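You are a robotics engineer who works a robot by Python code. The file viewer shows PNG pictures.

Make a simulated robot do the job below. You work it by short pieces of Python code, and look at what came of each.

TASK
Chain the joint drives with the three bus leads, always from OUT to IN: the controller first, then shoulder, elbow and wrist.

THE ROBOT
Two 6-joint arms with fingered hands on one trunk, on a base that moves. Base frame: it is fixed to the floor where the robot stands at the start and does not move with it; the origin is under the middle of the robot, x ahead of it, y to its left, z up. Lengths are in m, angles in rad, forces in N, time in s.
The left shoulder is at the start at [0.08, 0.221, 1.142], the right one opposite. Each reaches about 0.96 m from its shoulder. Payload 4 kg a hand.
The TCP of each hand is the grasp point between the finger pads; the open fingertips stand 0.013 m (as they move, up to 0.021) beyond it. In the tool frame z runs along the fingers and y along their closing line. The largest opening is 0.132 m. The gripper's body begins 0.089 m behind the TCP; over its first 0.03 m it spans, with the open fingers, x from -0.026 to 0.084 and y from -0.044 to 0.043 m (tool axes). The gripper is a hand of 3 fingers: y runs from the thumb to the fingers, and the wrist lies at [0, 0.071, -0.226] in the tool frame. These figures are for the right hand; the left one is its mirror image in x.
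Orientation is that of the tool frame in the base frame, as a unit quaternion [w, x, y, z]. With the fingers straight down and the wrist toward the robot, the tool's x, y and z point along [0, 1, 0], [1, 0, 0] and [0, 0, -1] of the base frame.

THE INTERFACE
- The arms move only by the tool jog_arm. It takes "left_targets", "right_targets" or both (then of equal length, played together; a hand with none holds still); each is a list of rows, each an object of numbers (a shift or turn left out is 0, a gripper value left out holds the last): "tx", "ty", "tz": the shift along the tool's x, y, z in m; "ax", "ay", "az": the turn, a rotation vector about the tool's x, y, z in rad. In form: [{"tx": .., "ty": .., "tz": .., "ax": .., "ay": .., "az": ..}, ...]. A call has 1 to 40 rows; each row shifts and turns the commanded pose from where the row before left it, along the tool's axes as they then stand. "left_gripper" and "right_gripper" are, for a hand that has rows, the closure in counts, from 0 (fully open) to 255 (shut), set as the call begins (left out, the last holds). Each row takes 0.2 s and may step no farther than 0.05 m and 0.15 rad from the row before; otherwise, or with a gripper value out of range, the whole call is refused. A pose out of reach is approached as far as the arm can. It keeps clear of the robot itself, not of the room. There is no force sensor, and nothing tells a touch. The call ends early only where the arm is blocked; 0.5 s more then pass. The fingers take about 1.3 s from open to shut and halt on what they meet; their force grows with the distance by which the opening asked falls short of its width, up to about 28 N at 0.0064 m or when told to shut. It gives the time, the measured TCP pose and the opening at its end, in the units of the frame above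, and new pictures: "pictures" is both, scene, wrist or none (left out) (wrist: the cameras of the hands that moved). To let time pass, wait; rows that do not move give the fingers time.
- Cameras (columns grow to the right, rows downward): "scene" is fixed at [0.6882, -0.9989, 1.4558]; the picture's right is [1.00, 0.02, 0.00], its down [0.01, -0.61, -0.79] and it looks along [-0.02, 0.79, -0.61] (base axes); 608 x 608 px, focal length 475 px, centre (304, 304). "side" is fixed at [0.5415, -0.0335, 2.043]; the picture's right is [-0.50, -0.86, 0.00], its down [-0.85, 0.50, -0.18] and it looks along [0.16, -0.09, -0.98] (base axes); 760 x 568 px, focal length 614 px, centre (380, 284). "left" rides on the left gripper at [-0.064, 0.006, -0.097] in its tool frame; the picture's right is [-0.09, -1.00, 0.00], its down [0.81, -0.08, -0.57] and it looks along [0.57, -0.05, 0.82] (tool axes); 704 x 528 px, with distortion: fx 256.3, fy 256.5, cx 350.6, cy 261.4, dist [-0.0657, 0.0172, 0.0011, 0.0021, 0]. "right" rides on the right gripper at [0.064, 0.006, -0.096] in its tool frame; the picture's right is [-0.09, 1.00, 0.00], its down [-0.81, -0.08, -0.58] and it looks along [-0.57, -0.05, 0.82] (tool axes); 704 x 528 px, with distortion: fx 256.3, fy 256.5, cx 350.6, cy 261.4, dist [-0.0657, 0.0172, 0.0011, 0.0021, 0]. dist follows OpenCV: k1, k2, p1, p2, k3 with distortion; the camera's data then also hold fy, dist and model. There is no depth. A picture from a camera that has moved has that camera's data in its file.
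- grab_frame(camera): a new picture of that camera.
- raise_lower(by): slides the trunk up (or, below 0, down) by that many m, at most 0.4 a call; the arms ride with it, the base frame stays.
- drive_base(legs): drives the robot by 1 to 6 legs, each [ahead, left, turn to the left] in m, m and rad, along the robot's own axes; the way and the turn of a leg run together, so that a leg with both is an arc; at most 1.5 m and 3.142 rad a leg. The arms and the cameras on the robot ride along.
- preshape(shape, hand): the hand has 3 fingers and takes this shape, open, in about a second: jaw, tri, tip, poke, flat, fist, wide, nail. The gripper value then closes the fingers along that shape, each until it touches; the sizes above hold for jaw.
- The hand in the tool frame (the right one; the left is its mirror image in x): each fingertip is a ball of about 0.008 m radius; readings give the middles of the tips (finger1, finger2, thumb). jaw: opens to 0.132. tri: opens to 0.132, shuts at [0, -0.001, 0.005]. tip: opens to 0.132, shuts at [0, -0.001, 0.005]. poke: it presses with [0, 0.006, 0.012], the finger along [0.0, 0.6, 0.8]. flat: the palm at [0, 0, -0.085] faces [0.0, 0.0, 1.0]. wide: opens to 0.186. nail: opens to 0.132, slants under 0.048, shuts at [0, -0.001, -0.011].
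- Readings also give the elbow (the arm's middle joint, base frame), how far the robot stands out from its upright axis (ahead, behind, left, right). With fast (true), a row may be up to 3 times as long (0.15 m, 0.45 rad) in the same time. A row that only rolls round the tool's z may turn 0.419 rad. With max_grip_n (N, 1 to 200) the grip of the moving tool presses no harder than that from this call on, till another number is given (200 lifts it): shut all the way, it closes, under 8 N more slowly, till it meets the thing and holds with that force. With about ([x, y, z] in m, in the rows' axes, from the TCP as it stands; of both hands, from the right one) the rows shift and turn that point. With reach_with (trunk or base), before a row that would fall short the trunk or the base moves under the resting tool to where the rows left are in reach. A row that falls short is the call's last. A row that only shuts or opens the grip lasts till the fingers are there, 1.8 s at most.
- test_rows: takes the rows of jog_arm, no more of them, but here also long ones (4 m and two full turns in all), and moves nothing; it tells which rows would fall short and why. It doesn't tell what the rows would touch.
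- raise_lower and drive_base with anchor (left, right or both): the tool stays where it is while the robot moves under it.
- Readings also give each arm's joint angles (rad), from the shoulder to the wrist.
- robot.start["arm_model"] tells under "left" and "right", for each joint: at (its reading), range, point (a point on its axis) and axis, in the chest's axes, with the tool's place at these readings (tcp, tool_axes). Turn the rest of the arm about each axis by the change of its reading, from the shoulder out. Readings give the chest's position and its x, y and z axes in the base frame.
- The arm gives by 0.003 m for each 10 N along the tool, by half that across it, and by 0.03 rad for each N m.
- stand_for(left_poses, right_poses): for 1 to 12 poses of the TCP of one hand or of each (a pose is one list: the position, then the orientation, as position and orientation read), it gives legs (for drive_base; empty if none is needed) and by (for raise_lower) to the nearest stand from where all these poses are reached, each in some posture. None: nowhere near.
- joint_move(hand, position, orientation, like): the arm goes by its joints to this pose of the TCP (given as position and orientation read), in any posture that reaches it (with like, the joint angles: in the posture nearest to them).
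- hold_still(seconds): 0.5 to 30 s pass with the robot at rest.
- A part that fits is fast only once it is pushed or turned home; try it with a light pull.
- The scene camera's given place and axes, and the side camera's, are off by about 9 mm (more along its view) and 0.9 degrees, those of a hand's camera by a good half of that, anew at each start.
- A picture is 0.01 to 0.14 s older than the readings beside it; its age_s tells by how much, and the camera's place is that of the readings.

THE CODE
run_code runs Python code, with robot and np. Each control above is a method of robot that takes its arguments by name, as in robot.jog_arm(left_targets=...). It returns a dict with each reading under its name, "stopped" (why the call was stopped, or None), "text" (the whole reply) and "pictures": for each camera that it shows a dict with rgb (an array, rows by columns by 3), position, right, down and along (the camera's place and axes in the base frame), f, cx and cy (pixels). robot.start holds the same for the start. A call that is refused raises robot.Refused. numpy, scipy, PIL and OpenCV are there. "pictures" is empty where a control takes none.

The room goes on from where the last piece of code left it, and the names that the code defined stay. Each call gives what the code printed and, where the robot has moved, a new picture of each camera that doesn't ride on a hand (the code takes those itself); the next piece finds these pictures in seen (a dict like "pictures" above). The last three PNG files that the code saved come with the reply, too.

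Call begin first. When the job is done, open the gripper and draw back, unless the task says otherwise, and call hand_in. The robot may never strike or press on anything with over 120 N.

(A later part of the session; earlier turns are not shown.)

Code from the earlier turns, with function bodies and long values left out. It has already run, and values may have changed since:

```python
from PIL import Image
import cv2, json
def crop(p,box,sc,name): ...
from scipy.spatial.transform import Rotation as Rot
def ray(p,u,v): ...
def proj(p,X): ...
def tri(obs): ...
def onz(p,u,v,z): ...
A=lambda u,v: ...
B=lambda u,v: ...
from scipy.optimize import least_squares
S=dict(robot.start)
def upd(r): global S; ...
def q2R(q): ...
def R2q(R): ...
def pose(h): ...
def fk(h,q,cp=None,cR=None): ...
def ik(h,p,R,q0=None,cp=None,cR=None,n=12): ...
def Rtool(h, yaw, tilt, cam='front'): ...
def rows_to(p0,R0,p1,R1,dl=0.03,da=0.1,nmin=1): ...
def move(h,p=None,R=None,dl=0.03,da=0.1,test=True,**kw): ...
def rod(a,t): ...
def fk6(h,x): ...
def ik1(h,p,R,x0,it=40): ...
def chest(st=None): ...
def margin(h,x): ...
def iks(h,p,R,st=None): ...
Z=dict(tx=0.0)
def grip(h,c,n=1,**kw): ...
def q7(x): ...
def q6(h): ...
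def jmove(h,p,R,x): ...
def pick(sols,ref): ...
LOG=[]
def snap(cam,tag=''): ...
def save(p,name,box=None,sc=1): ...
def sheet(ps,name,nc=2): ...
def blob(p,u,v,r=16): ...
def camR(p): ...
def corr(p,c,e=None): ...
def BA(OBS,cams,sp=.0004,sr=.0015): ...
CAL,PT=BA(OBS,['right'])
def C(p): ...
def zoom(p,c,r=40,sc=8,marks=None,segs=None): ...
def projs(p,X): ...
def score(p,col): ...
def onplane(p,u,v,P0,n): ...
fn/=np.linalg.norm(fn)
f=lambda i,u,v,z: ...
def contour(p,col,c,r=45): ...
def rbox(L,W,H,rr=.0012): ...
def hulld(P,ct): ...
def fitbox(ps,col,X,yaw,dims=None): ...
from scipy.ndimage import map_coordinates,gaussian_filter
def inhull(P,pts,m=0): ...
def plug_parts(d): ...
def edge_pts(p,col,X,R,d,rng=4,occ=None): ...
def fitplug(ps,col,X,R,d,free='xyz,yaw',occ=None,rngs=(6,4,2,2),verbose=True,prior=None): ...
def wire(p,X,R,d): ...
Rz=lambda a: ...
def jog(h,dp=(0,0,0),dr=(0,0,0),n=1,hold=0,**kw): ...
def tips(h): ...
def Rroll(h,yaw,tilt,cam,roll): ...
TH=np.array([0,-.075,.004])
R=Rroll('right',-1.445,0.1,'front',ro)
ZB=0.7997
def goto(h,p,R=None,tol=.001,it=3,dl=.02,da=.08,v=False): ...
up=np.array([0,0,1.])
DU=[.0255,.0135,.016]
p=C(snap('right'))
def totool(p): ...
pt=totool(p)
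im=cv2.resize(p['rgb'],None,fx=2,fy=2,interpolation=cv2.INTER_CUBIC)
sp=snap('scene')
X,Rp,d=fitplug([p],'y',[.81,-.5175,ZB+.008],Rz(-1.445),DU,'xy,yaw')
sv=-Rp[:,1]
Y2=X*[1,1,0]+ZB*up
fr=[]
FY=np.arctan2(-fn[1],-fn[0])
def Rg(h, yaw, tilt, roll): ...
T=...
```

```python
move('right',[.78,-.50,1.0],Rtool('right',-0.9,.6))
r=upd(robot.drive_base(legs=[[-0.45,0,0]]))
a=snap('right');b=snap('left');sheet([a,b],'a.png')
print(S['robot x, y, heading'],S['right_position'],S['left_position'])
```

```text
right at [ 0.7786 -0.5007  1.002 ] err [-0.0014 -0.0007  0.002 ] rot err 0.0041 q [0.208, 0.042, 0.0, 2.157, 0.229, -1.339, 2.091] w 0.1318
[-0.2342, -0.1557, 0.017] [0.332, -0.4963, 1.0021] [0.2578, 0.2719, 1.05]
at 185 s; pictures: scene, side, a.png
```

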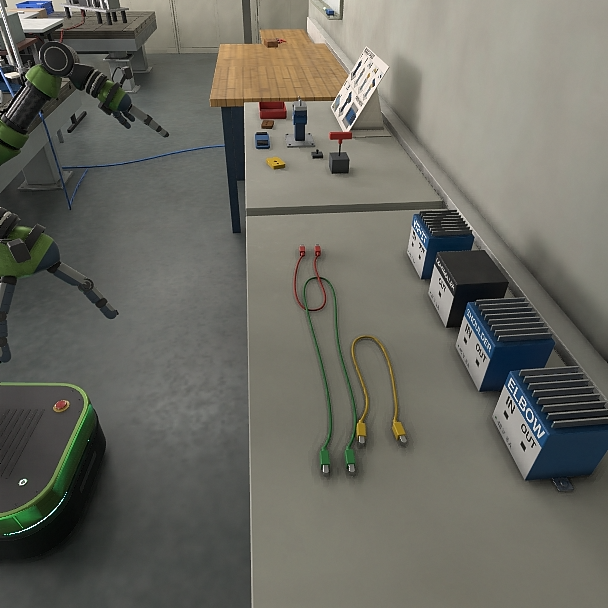

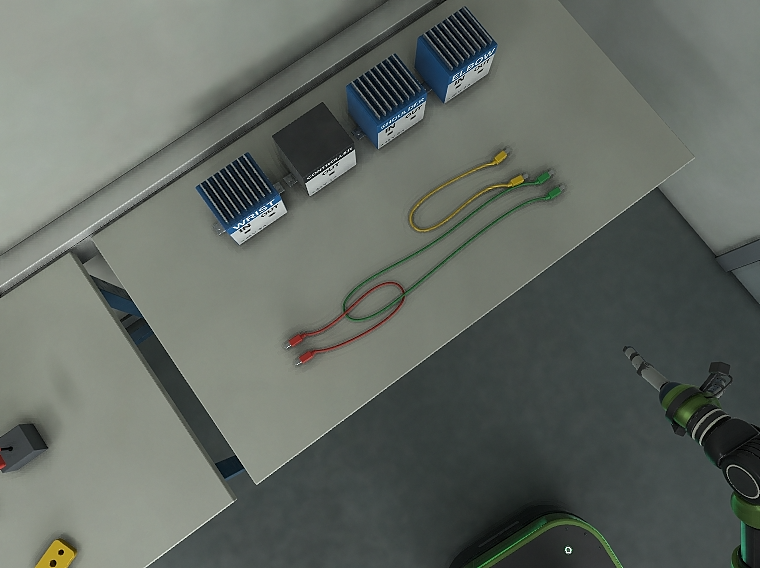

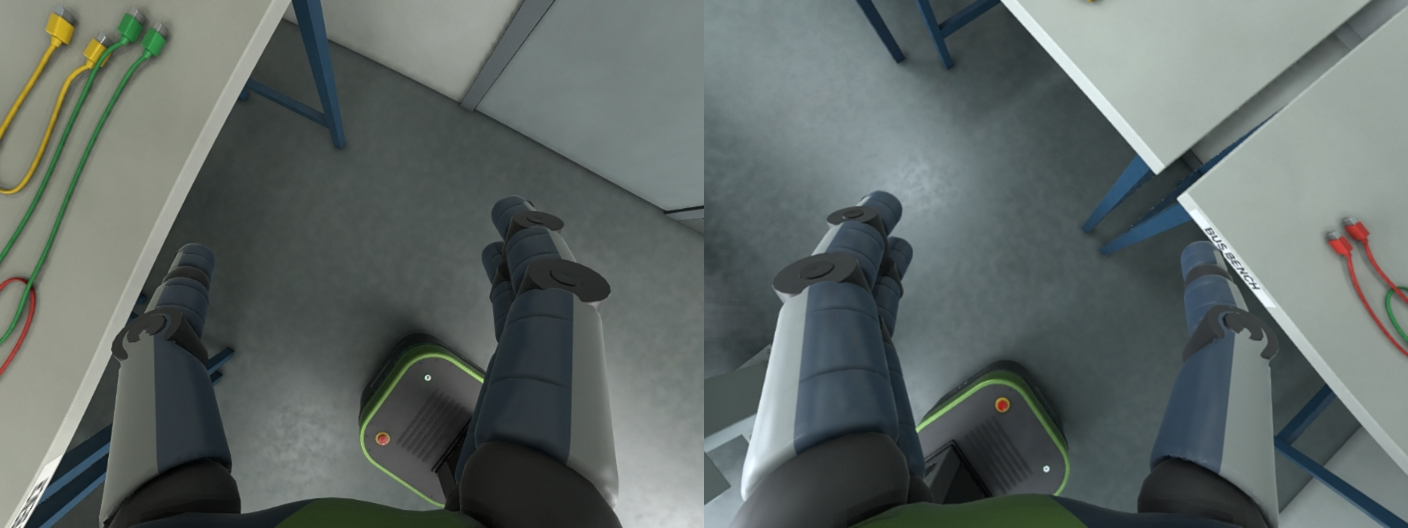

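```python
print(onz(C(a),340,148,0),onz(b,402,251,0))
print('base',[onz(b,u-704,v,.27).round(3) for u,v in((990,362),(1066,430),(925,415))],[onz(C(a),u,v,.27).round(3) for u,v in((415,334),(362,410),(482,368))])
def show(h,T,st,tilt=.2):
    cp,cR=chest(st)
    for nm,P,y,ro in T:
        sol=[x for x in iks(h,P,Rg(h,y,tilt,ro),st) if x[4]<0]
        if sol:
            x=sol[0];Pj=fk6(h,x)[2]@cR.T+cp;print('  ',nm,x.round(2),'elbow',Pj[2].round(2))
        else: print('  ',nm,'-')
for st in([.36,-.15,0,1.36],[.40,-.2,0,1.39],[.34,-.15,.25,1.36],[.42,-.35,.1,1.39]):
    print(st);show('right',T,st)
```

```text
[ 0.6925 -0.8321  0.    ] [0.5841 0.2223 0.    ]
base [array([-0.041,  0.137,  0.27 ]), array([ 0.045, -0.199,  0.27 ]), array([-0.32 ,  0.111,  0.27 ])] [array([ 0.043, -0.389,  0.27 ]), array([ 0.033, -0.071,  0.27 ]), array([-0.205, -0.425,  0.27 ])]
[0.36, -0.15, 0, 1.36]
   R1 [-1.21  0.02  1.68 -0.94 -1.11 -1.8 ] elbow [ 0.45 -0.33  0.99]
   R2 [-1.31 -0.01  1.72 -0.98 -1.19 -1.74] elbow [ 0.45 -0.34  0.98]
   cOUT [ 0.    0.3   1.31  0.49 -1.51 -1.52] elbow [ 0.59 -0.37  1.01]
   sIN [ 0.29  0.42  1.14  0.5  -1.6  -1.8 ] elbow [ 0.62 -0.42  1.03]
   sOUT [ 0.39  0.5   1.01  0.49 -1.61 -1.91] elbow [ 0.64 -0.45  1.05]
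   eIN -
   eOUT -
   wIN [-0.42  0.36  1.23  0.42 -1.3  -1.14] elbow [ 0.59 -0.3   1.02]
   Y1 -
   G1 -
[0.4, -0.2, 0, 1.39]
   R1 [-1.34  0.12  1.47 -1.03 -1.16 -1.62] elbow [ 0.5  -0.34  1.02]
   R2 [-1.43  0.1   1.5  -1.05 -1.24 -1.58] elbow [ 0.49 -0.35  1.02]
   cOUT [-0.11  0.2   1.37  0.48 -1.42 -1.44] elbow [ 0.59 -0.41  1.03]
   sIN [ 0.21  0.27  1.27  0.5  -1.55 -1.74] elbow [ 0.61 -0.45  1.04]
   sOUT [ 0.33  0.33  1.18  0.5  -1.58 -1.85] elbow [ 0.63 -0.47  1.05]
   eIN [ 0.52  0.57  0.81  0.48 -1.55 -2.09] elbow [ 0.68 -0.54  1.09]
   eOUT [ 0.61  0.81  0.37  0.47 -1.41 -2.25] elbow [ 0.72 -0.59  1.16]
   wIN [-0.55  0.34  1.18  0.39 -1.18 -1.05] elbow [ 0.61 -0.34  1.05]
   Y1 -
   G1 -
[0.34, -0.15, 0.25, 1.36]
   R1 [-1.02 -0.07  1.78 -0.97 -1.16 -1.77] elbow [ 0.47 -0.33  0.98]
   R2 [-1.13 -0.1   1.81 -1.   -1.25 -1.71] elbow [ 0.47 -0.34  0.98]
   cOUT [ 0.31  0.21  1.44  0.5  -1.57 -1.55] elbow [ 0.59 -0.35  1.  ]
   sIN [ 0.61  0.35  1.25  0.5  -1.67 -1.84] elbow [ 0.62 -0.4   1.02]
   sOUT [ 0.71  0.44  1.11  0.49 -1.67 -1.95] elbow [ 0.64 -0.43  1.04]
   eIN [ 0.88  0.78  0.52  0.46 -1.52 -2.21] elbow [ 0.71 -0.52  1.12]
   eOUT -
   wIN [-0.15  0.24  1.4   0.42 -1.36 -1.14] elbow [ 0.59 -0.3   1.01]
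   Y1 -
   G1 -
[0.42, -0.35, 0.1, 1.39]
   R1 [-1.37  0.55  0.84 -1.12 -1.18 -1.36] elbow [ 0.54 -0.34  1.09]
   R2 [-1.44  0.54  0.86 -1.12 -1.25 -1.34] elbow [ 0.53 -0.34  1.09]
   cOUT [-0.33  0.19  1.38  0.41 -1.28 -1.14] elbow [ 0.62 -0.52  1.03]
   sIN [ 0.01  0.12  1.47  0.48 -1.44 -1.44] elbow [ 0.6  -0.55  1.02]
   sOUT [ 0.15  0.13  1.45  0.5  -1.51 -1.57] elbow [ 0.61 -0.57  1.02]
   eIN [ 0.41  0.24  1.32  0.5  -1.6  -1.81] elbow [ 0.64 -0.6   1.03]
   eOUT [ 0.52  0.32  1.21  0.49 -1.63 -1.93] elbow [ 0.66 -0.62  1.05]
   wIN [-0.7   0.54  0.86  0.31 -0.99 -0.82] elbow [ 0.68 -0.4   1.09]
   Y1 -
   G1 -
at 185 s; pictures: none, as the robot has not moved
```

```python
def fkw(h,x,st=None):
    cp,cR=chest(st);p,R,P,_=fk6(h,x);return cR@p+cp,cR@R,P@cR.T+cp
def jq(h,x):
    p,R,_=fkw(h,x);return jmove(h,p,R,x)
xl=np.array([1.15,.55,1.7,.35,-1.45,1.8]);print(fkw('left',xl,[.36,-.17,0,1.39]))
st=[.36,-.17,0,1.39]
xr=pick(iks('right',[.76,-.10,.98],Rg('right',1.2,.2,-.2),st),[-.9,0,1.7,-.9,-1.1,-1.8]);print(xr,fkw('right',xr,st)[2])
jq('left',xl);jq('right',xr)
def drive_to(x,y,hd,**kw):
    x0,y0,h0=S['robot x, y, heading'];d=Rz(-h0)@[x-x0,y-y0,0]
    legs=[[float(d[0]),float(d[1]),0.]]
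    if abs(hd-h0)>.03: legs.append([0.,0.,float(hd-h0)])
    r=upd(robot.drive_base(legs=legs,**kw));print('base',S['robot x, y, heading'],S['chest position']);return r
```

```text
(array([0.7048, 0.6661, 1.0968]), array([[-0.0659, -0.9957, -0.0654],
       [-0.7713,  0.0092,  0.6364],
       [-0.6331,  0.0924, -0.7685]]), array([[0.4369, 0.0499, 1.4941],
       [0.4371, 0.05  , 1.3905],
       [0.5312, 0.2586, 1.091 ],
       [0.5756, 0.3581, 1.1304],
       [0.6491, 0.5232, 1.2768],
       [0.6904, 0.5569, 1.2314]]))
[-0.9669  0.0359  2.1461 -0.81   -1.6532 -2.0494] [[ 0.4369 -0.3917  1.4938]
 [ 0.4371 -0.3917  1.3902]
 [ 0.4672 -0.3492  1.0169]
 [ 0.5304 -0.2575  1.0488]
 [ 0.6383 -0.1008  1.1827]
 [ 0.6929 -0.1106  1.1401]]
left [0.099, 0.6877, 1.0957] [1.154, 0.546, 0.0, 1.707, 0.356, -1.45, 1.798] [-0.0717, 0.276, 1.0904]
right [0.1668, -0.0787, 0.9809] [-0.965, 0.03, 0.0, 2.157, -0.808, -1.655, -2.049] [-0.1249, -0.3352, 1.0211]
at 194 s; pictures: scene, side
```

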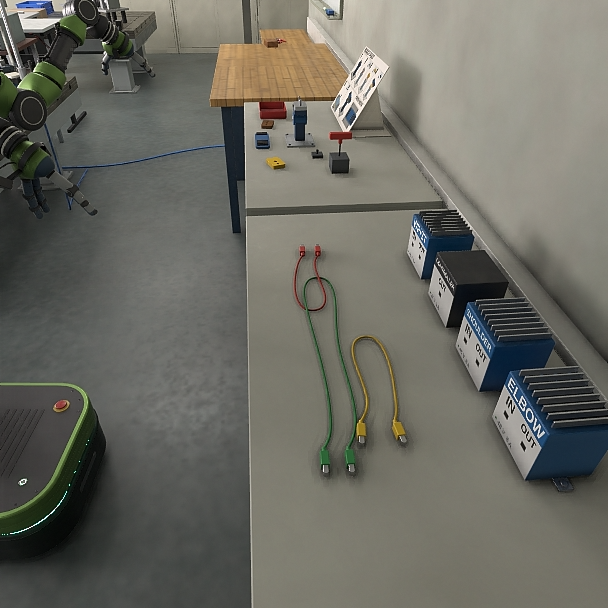

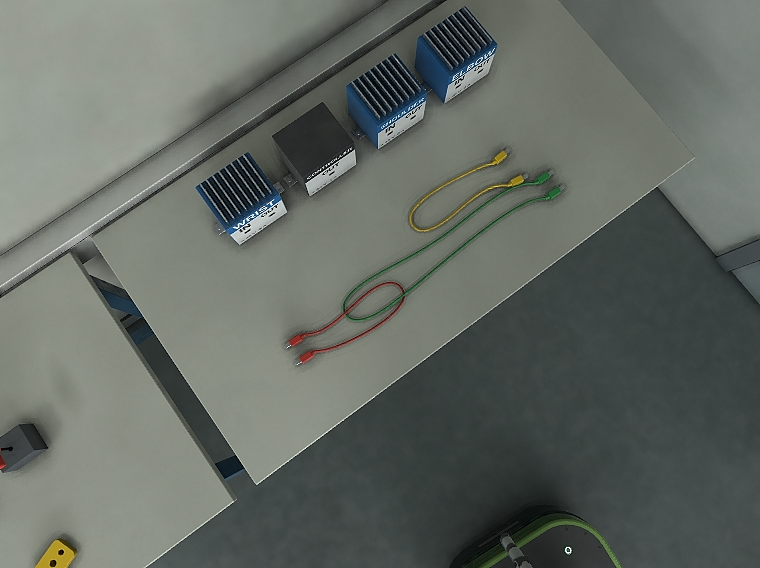

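```python
drive_to(.36,-.175,0.0)
move('right',[.71,.03,.90],Rg('right',1.6,.2,-.2));upd(robot.hold_still(seconds=.5))
p=C(snap('right'));save(p,'a.png',sc=2)
```

```text
base [0.3592, -0.1738, 0.02] [0.3587, -0.1684, 1.3922]
right at [0.7105 0.0287 0.9001] err [ 0.0005 -0.0013  0.0001] rot err 0.0053 q [-1.152, 0.075, 0.0, 1.848, -0.721, -1.346, -1.991] w 0.1318
at 200 s; pictures: scene, side, a.png
```

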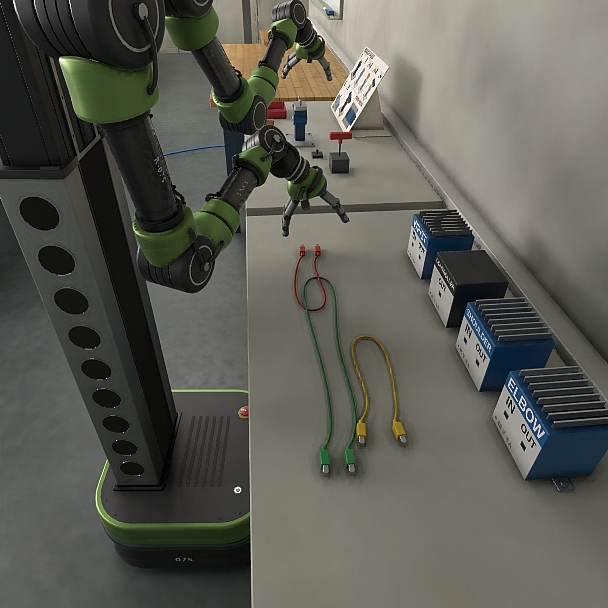

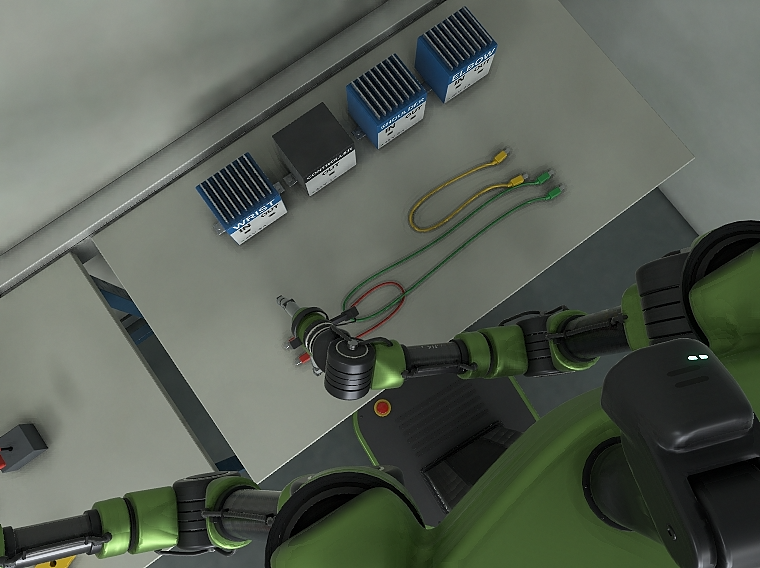

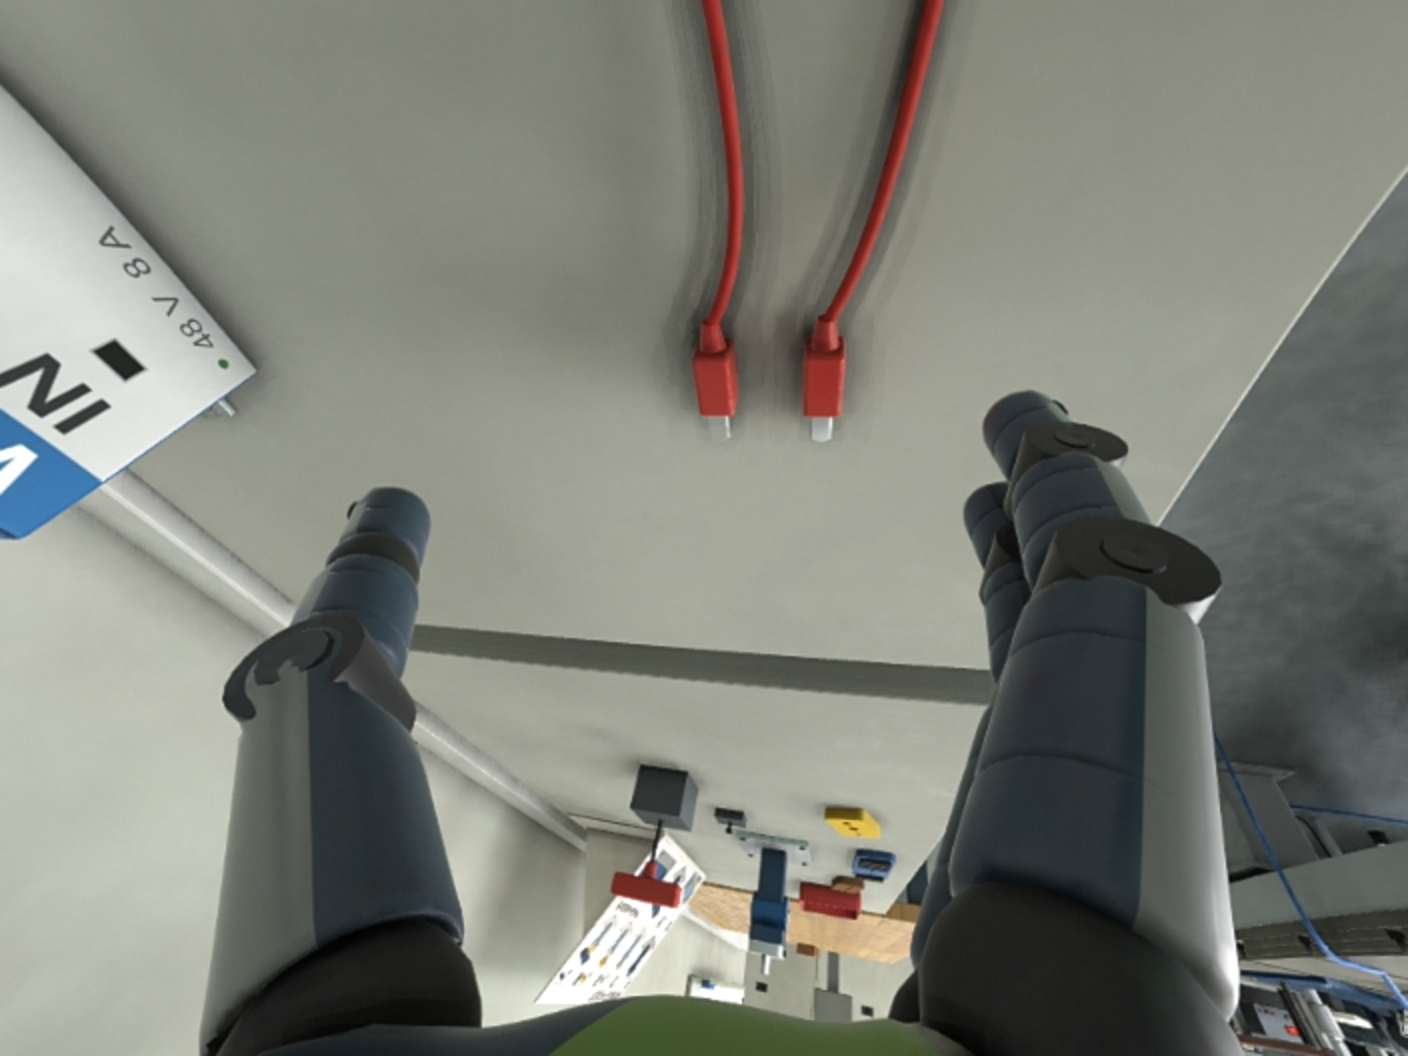

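```python
print('wIN',proj(p,PT['wIN']),blob(p,59,179)[0])
R1=fitplug([p],'r',onz(p,357,188,ZB+.008),Rz(1.65),DU,'xy,yaw')
R2=fitplug([p],'r',onz(p,412,188,ZB+.008),Rz(1.65),DU,'xy,yaw')
fitplug([p],'r',R1[0],R1[1],DU,'xyz,yaw')
sv=-R1[1][:,1];P=R1[0]*[1,1,0]+ZB*up
R=Rg('right',1.65,0.,.2);print(sv,iks('right',P-R@TH+.03*up,R))
goto('right',P-.020*sv+.05*up-R@TH,R)
goto('right',P-.020*sv+.0125*up-R@TH,R,dl=.008,v=True)
jog('right',.045*sv,n=8,hold=2);jog('right',-.005*sv+.04*up,n=3,hold=1)
move('right',[.73,.03,.88],Rg('right',1.5,.2,-.2));upd(robot.hold_still(seconds=.5))
p=C(snap('right'));save(p,'a.png',sc=2)
```

```text
wIN [ 65.3173 183.2778] [ 59.1108 179.5329]
X [0.7187 0.0503 0.8077] ypr [1.6436 0.     0.    ] d [0.0255 0.0135 0.016 ] n 94 med 0.07
X [0.6784 0.0478 0.8077] ypr [1.6373 0.     0.    ] d [0.0255 0.0135 0.016 ] n 100 med 0.27
X [0.7188 0.0505 0.8073] ypr [1.6427 0.     0.    ] d [0.0255 0.0135 0.016 ] n 94 med 0.07
[ 0.9974  0.0727 -0.    ] [array([-1.1559,  0.2412,  1.579 , -0.4383, -1.577 , -2.0985]), array([-1.1559,  0.2412,  1.579 ,  2.7032,  1.5769,  1.0432])]
right at [0.6265 0.044  0.8304] err [ 0.0002  0.0009 -0.0006] q [-1.196, 0.209, 0.0, 1.569, -0.45, -1.555, -2.042]
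right at [0.7285 0.0279 0.8799] err [-0.0015 -0.0021 -0.0001] rot err 0.0050 q [-1.133, 0.108, 0.0, 1.749, -0.771, -1.354, -1.887] w 0.1318
at 211 s; pictures: scene, side, a.png
```

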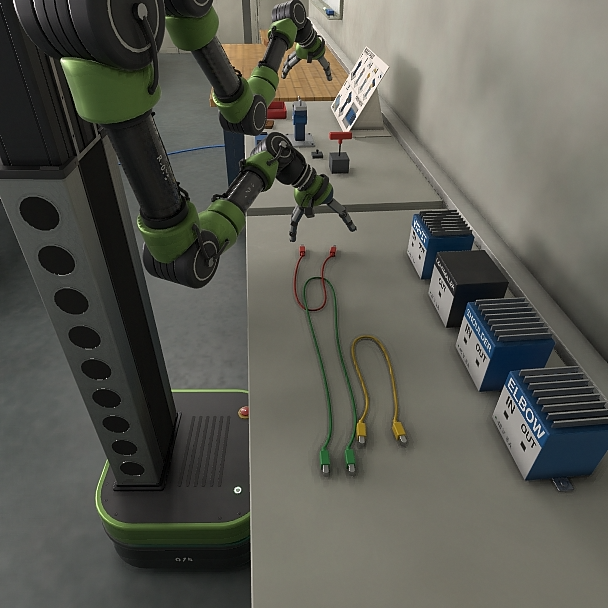

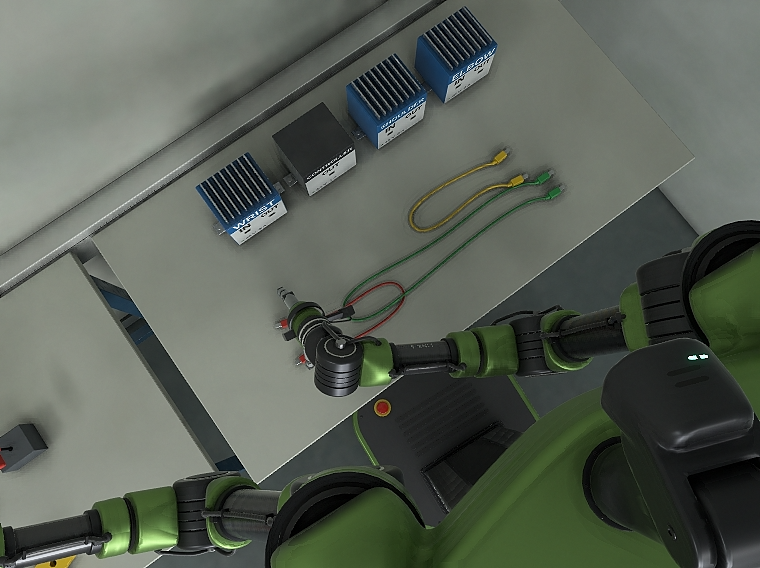

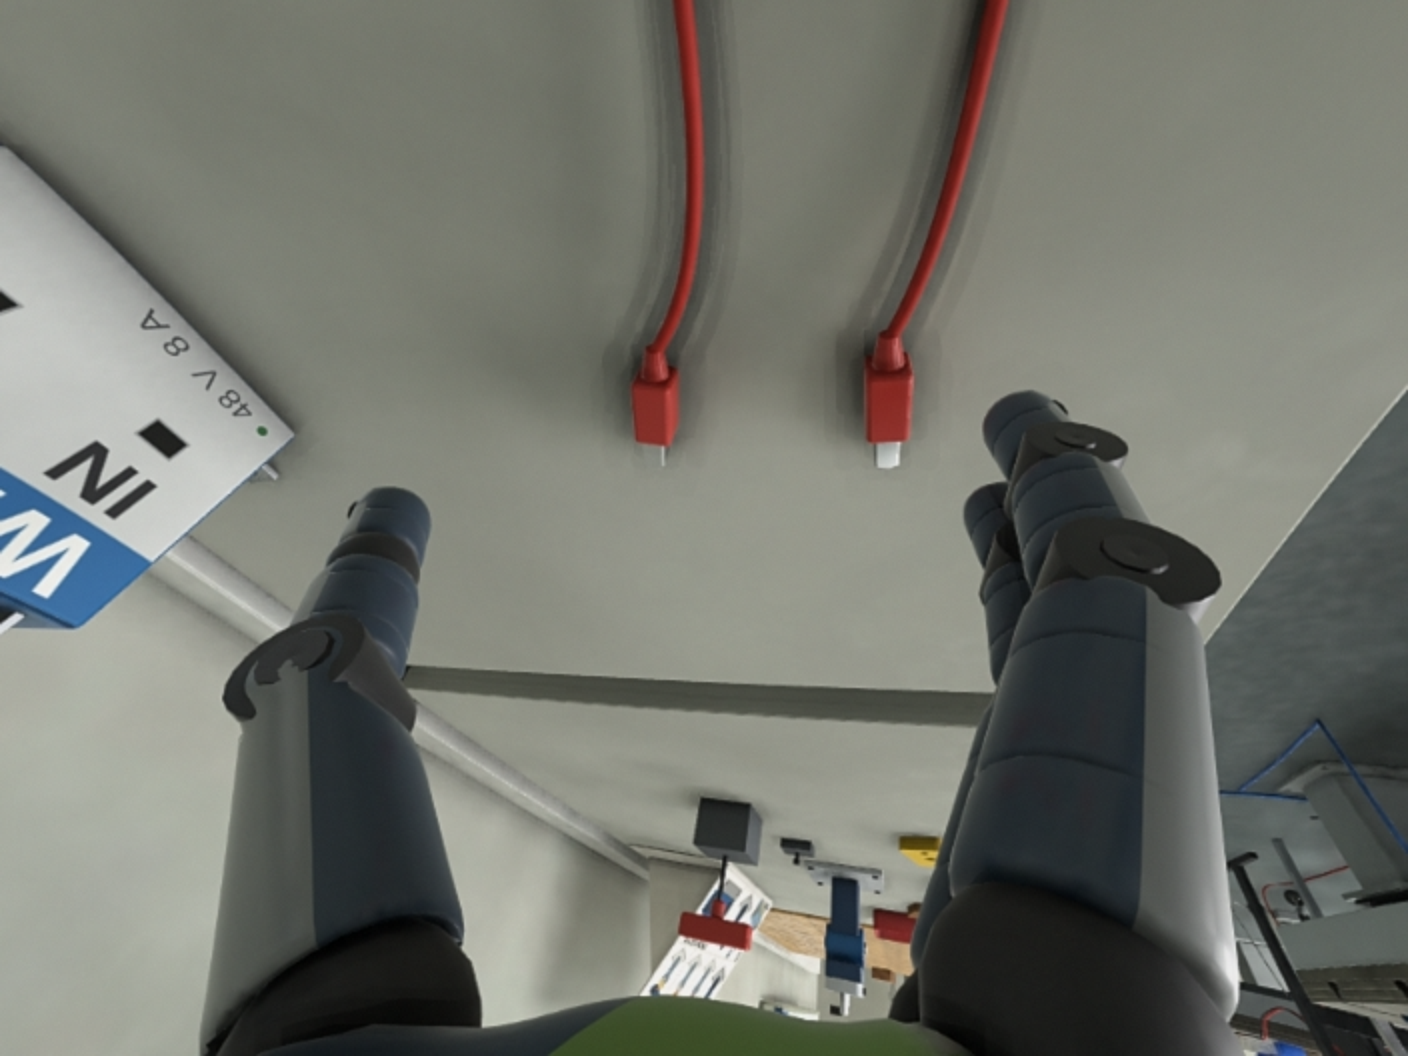

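```python
X,Rp,_=fitplug([p],'r',onz(p,327,203,ZB+.008),Rz(1.45),DU,'xy,yaw')
def yaw_of(R): return np.arctan2(R[1,0],R[0,0])
def grasp_pose(h,X,Rp,tilt=.15,beta=.36,back=.002,zf=.0098,ytip=.0185,gap=.0025):
    R=Rg(h,yaw_of(Rp),tilt,-beta);d=Rp[:,0];n=R[:,1]*[1,1,0];n-=d*(n@d);n/=np.linalg.norm(n)
    mid=X*[1,1,0]+up*(ZB+zf+.012*np.sin(tilt))+n*(.00675+.008+gap)-d*back
    return mid-R@[0,ytip,.005],R
grip('right',215);print(S['right_grip_width'],S['right_fingertips'])
yt=np.mean([S['right_fingertips'][0][1],S['right_fingertips'][1][1]])
G,R=grasp_pose('right',X,Rp,ytip=yt)
goto('right',G-.03*R[:,2],R);a=C(snap('right'))
X2,Rp2,_=fitplug([a],'r',X,Rp,DU,'xy,yaw')
sheet([zoom(a,(350,240),70,6,segs=wire(a,X2,Rp2,DU),marks=[proj(a,t) for t in tips('right')])],'a.png',1)
```

```text
X [0.7612 0.0492 0.8077] ypr [1.3762 0.     0.    ] d [0.0255 0.0135 0.016 ] n 97 med 0.07
0.0222 [[0.0121, 0.0173, 0.0051], [-0.0122, 0.0181, 0.0051], [0.0005, -0.0179, 0.0034]]
X [0.761  0.0497 0.8077] ypr [1.3785 0.     0.    ] d [0.0255 0.0135 0.016 ] n 120 med 0.07
at 216 s; pictures: scene, side, a.png
```

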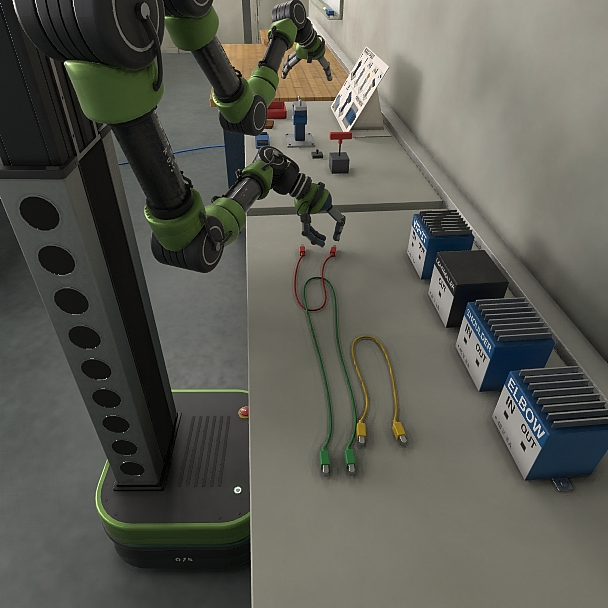

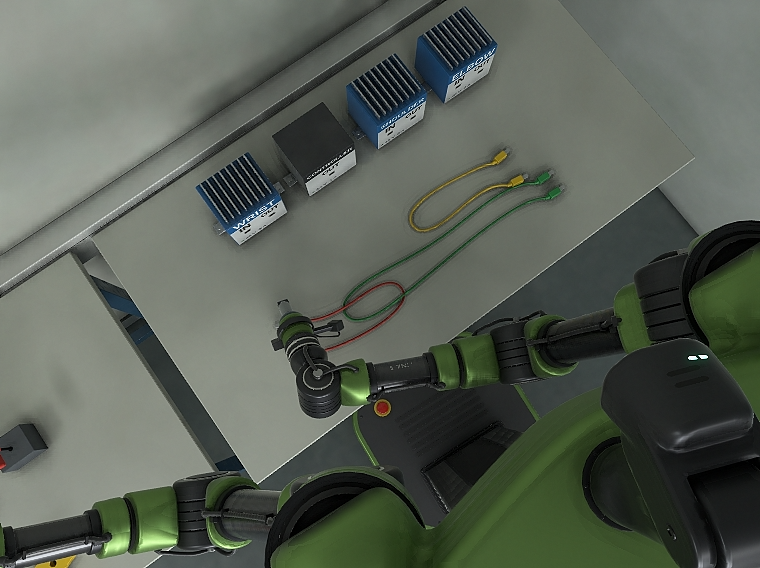

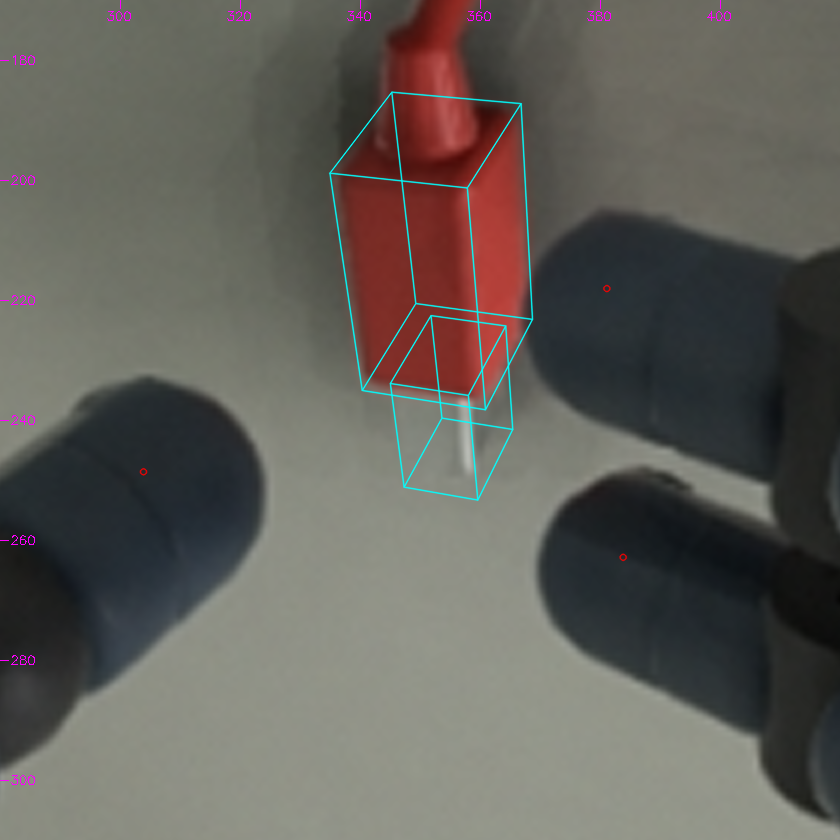

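```python
def ballfit(p,c0,dirs,r0,dark=True):
    g=gaussian_filter(p['rgb'].astype(float).mean(2),.6);c=np.array(c0,float);r=r0
    for it in range(3):
        t=np.arange(r-5,r+5,.2);P=[]
        for a_ in dirs:
            n=np.array([np.cos(a_),np.sin(a_)]);Q=c+t[:,None]*n;y=np.gradient(map_coordinates(g,[Q[:,1],Q[:,0]],order=3))
            k=np.argmax(y)
            if y[k]>1 and 0<k<len(t)-1:P.append(Q[k])
        P=np.array(P)
        x=least_squares(lambda x:np.r_[np.linalg.norm(P-x[:2],axis=1)-x[2],2*(x[2]-r0)],np.r_[c,r],loss='cauchy',f_scale=.5).x;c,r=x[:2],x[2]
    return c,r
raw=LOG[a['id']]
tp=tips('right');off=[]
for t,ang in zip(tp,(3.5,3.55,-.65)):
    c0=proj(a,t);r0=.008*256.3/((t-a['position'])@a['along'])
    c,r=ballfit(a,c0+3,ang+np.linspace(-1.2,1.2,25),r0);print(c0,c,r0,r);off.append((c-c0)*((t-a['position'])@a['along'])/256.3)
off=np.mean(off,0);print(off)
CAL0={k:v.copy() for k,v in CAL.items()}
CAL['right']=CAL0['right']-np.r_[off,0,0,0,0]
a=C(raw);X2,Rp2,_=fitplug([a],'r',X,Rp,DU,'xy,yaw');fitplug([a],'r',X,Rp,DU,'xyz,yaw')
G,R=grasp_pose('right',X2,Rp2,ytip=yt)
goto('right',G-.008*R[:,2],R,dl=.008);goto('right',G,R,dl=.004,it=2,v=True);print(tips('right')-[0,0,ZB])
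b=C(snap('right'))
sheet([zoom(b,(350,240),70,6,segs=wire(b,X2,Rp2,DU),marks=[proj(b,t) for t in tips('right')])],'a.png',1)
```

```text
[381.0617 218.0127] [385.2898 223.049 ] 18.258747599701817 18.154678048767984
[383.7774 262.8037] [385.9257 264.9036] 16.250380490527302 16.308236298228202
[303.8343 248.5556] [304.8439 252.4904] 16.99475375528369 19.205410731460457
[0.0011 0.0017]
X [0.7617 0.0477 0.8077] ypr [1.3763 0.     0.    ] d [0.0255 0.0135 0.016 ] n 121 med 0.04
X [0.762  0.0481 0.807 ] ypr [1.3787 0.     0.    ] d [0.0255 0.0135 0.016 ] n 120 med 0.06
right at [0.7589 0.0458 0.8214] err [ 0.0001  0.0004 -0.0008] q [-1.18, 0.211, 0.0, 1.395, -1.037, -1.321, -1.587]
[[0.7432 0.0375 0.0092]
 [0.7459 0.0615 0.0124]
 [0.7783 0.0427 0.0245]]
at 221 s; pictures: scene, side, a.png
```

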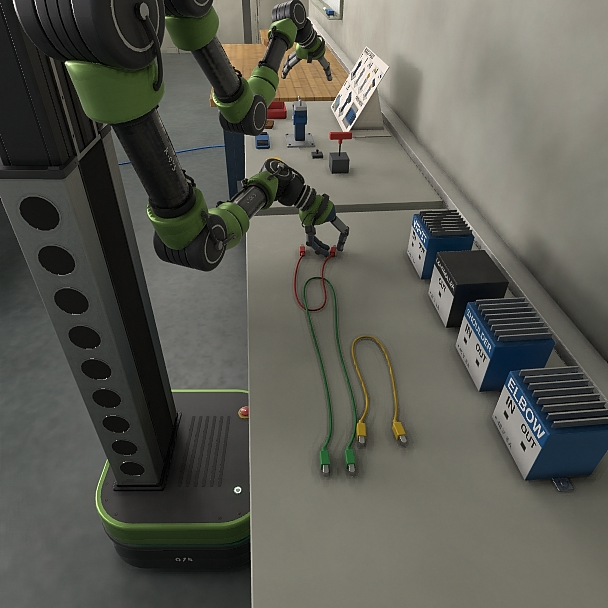

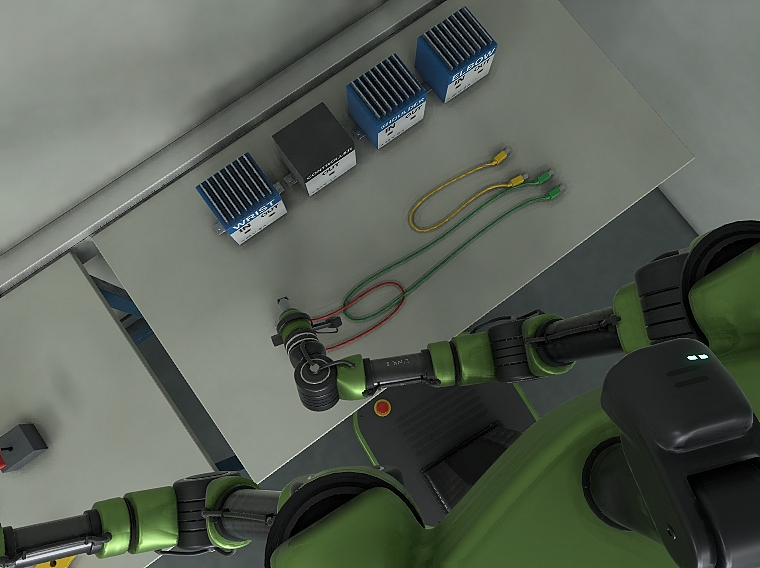

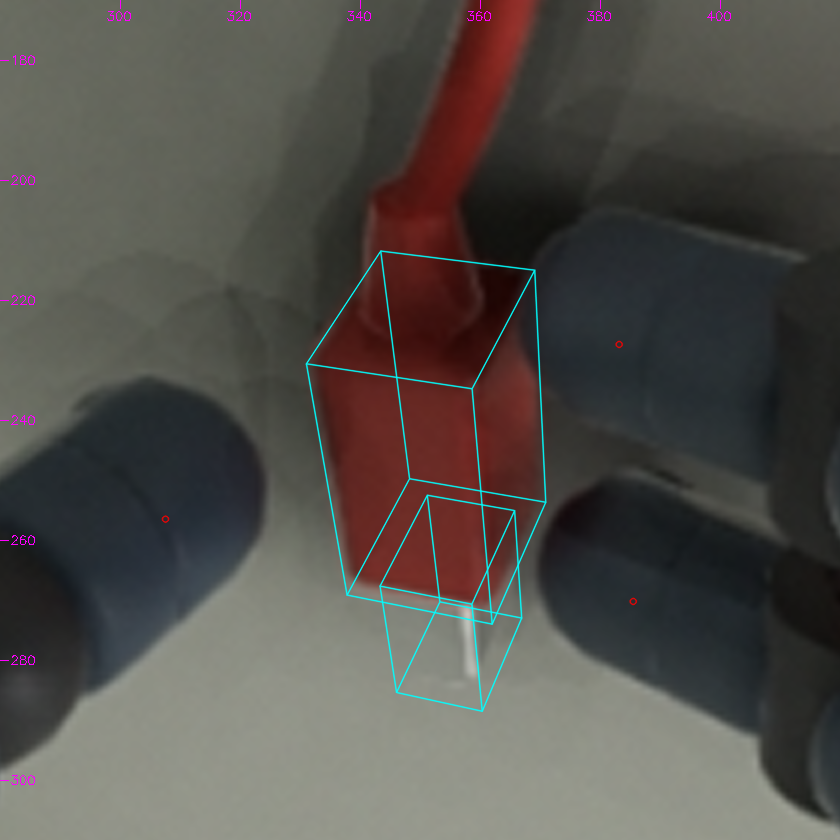

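```python
A_=np.array([p_['R'].T@(p_['position']-p_['tcp']) for p_ in LOG if p_['cam']=='right'])
B_=np.array([Rot.from_matrix(p_['R'].T@camR(p_)).as_rotvec() for p_ in LOG if p_['cam']=='right'])
print(A_.mean(0),A_.std(0),B_.mean(0),B_.std(0));print(A_[-8:]);print(A_[:10])
r=robot.grab_frame(camera='right');print(r.keys());print(r['text'])
r=robot.jog_arm(right_targets=[Z],pictures='wrist');upd(r);pp,RR=pose('right');print(RR.T@(r['pictures']['right']['position']-pp),pp,r['pictures']['right']['position'])
r=robot.grab_frame(camera='right');print(r['pictures']['right']['position'])
r=robot.grab_frame(camera='right');print(r['pictures']['right']['position'])
```

```text
[ 0.0639  0.0059 -0.0968] [0.0008 0.0009 0.0009] [-0.4623 -0.5081  1.6058] [0.0013 0.0014 0.0012]
[[ 0.0637  0.0055 -0.0982]
 [ 0.062   0.0056 -0.0968]
 [ 0.0648  0.0051 -0.0957]
 [ 0.0642  0.0062 -0.0965]
 [ 0.0647  0.0084 -0.0968]
 [ 0.0619  0.0055 -0.0968]
 [ 0.062   0.0066 -0.0964]
 [ 0.0652  0.0067 -0.0978]]
[[ 0.0634  0.0052 -0.0968]
 [ 0.0646  0.004  -0.0961]
 [ 0.0641  0.0072 -0.0961]
 [ 0.0633  0.0059 -0.0944]
 [ 0.0644  0.006  -0.0958]
 [ 0.0646  0.0065 -0.0985]
 [ 0.0629  0.0047 -0.0971]
 [ 0.0629  0.0059 -0.096 ]
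 [ 0.0638  0.006  -0.0961]
 [ 0.0636  0.0045 -0.0974]]
dict_keys(['stopped', 'text', 'taken', 'pictures'])
taken
[ 0.0652  0.0067 -0.0978] [0.7589 0.0458 0.8214] [ 0.7076 -0.0248  0.9004]
[ 0.7076 -0.0248  0.9004]
[ 0.7076 -0.0248  0.9004]
at 221 s; pictures: scene, side
```

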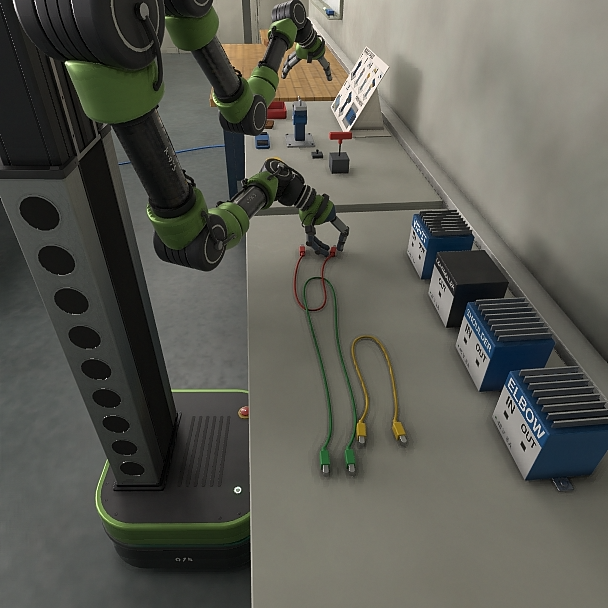

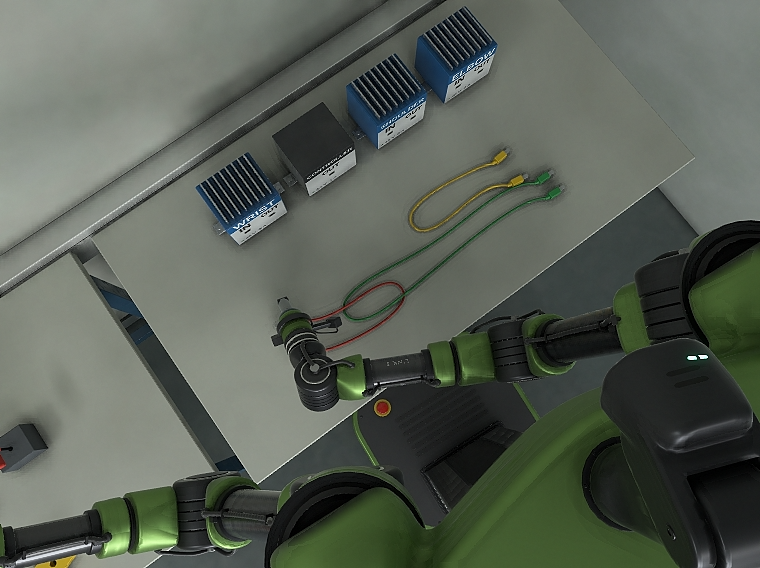

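```python
NOM={'right':(A_.mean(0),Rot.from_rotvec(B_.mean(0)).as_matrix())}
def C(p):
    if p['cam'] not in NOM: return corr(p,CAL[p['cam']]) if p['cam'] in CAL else p
    c,Rc=NOM[p['cam']];q=dict(p)
    Ra=p['R'];Rb=camR(p)@Rc.T;R=Rot.from_matrix([Ra,Rb]).mean().as_matrix()
    t=(p['tcp']+p['position']-R@c)/2
    q['tcp'],q['R']=t,R;q['position']=t+R@c;q['right'],q['down'],q['along']=(R@Rc).T
    return corr(q,CAL[p['cam']])
CAL['right']=CAL0['right'].copy()
a=totool(C(raw));off=[]
for t,c in zip(raw['tips'],([385.3,223.0],[385.9,264.9],[306.5,251.])):
    off.append((c-proj(a,t))*((t-a['position'])@a['along'])/256.3)
print(np.array(off));off=np.mean(off,0)
CAL['right']=CAL0['right']-np.r_[off,0,0,0,0]
b=C(snap('right'));Xb,Rb,_=fitplug([b],'r',X2,Rp2,DU,'xy,yaw')
print('tips in plug frame',((b['tips']@b['R'].T+b['tcp'])-Xb)@Rb*1000)
fr=[b]
r=grip('right',255,max_grip_n=10);print(S['right_grip_width'],S['right_fingertips']);fr.append(C(snap('right')))
jog('right',.02*up,n=4,hold=2);print(S['right_grip_width'],S['right_fingertips']);fr.append(C(snap('right')))
sheet([zoom(b,(350,240),60,4) for b in fr],'a.png',3)
```

```text
[[ 0.001   0.0005]
 [ 0.0002 -0.0004]
 [-0.     -0.0004]]
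X [0.7622 0.0496 0.8077] ypr [1.3949 0.     0.    ] d [0.0255 0.0135 0.016 ] n 137 med 0.22
tips in plug frame [[-15.8824  17.2085   1.4359]
 [  8.1704  18.7747   4.6205]
 [ -4.6039 -16.4981  16.7012]]
0.0079 [[0.0114, 0.0099, 0.0046], [-0.0116, 0.009, 0.0043], [-0.0004, -0.01, 0.0022]]
0.0037 [[0.012, 0.0076, 0.0046], [-0.0122, 0.0069, 0.0043], [-0.0004, -0.01, 0.0022]]
at 224 s; pictures: scene, side, a.png
```

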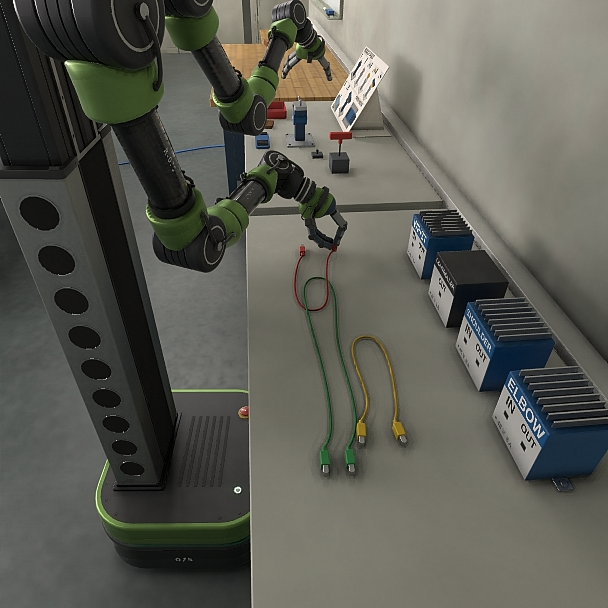

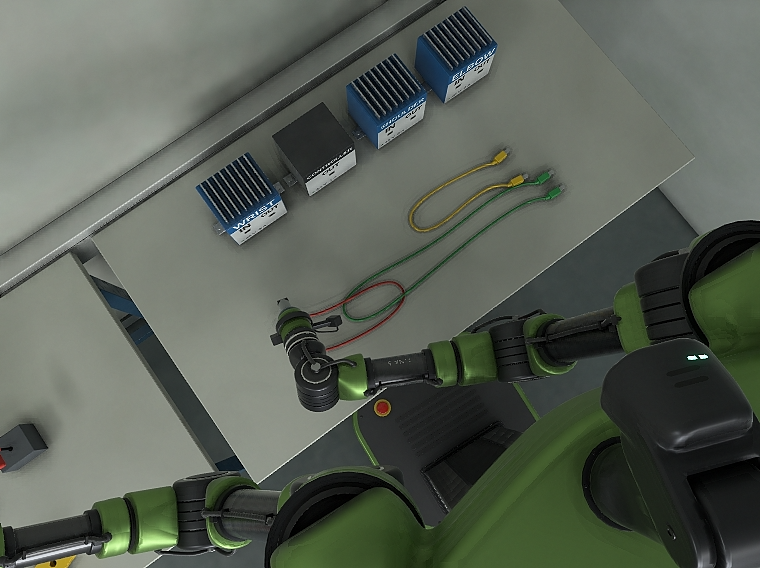

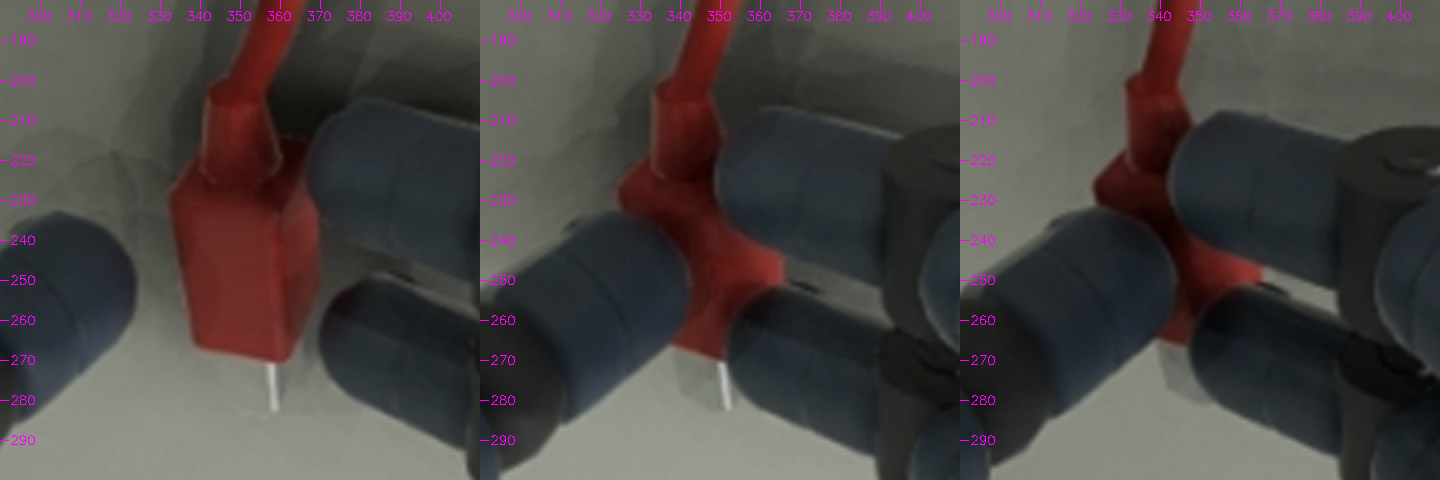

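```python
jog('right',-.0185*up,n=4,hold=2);print(S['right_grip_width'],S['right_fingertips']);f1=C(snap('right'))
grip('right',212);jog('right',-.03*pose('right')[1][:,2],n=3,hold=3)
a=C(snap('right'));X2,Rp2,_=fitplug([a],'r',X2,Rp2,DU,'xy,yaw',rngs=(10,6,3,2))
print(S['right_grip_width'],S['right_fingertips'])
sheet([zoom(f1,(350,240),70,5),zoom(a,(350,240),70,5,segs=wire(a,X2,Rp2,DU),marks=[proj(totool(a),t) for t in a['tips']])],'a.png',2)
```

```text
0.0038 [[0.0122, 0.0073, 0.0041], [-0.0122, 0.0069, 0.0043], [-0.0004, -0.01, 0.0022]]
X [0.7654 0.0477 0.8077] ypr [1.468 0.    0.   ] d [0.0255 0.0135 0.016 ] n 118 med 0.21
0.0223 [[0.0115, 0.0189, 0.0049], [-0.0118, 0.0192, 0.005], [0.0004, -0.0207, 0.005]]
at 228 s; pictures: scene, side, a.png
```

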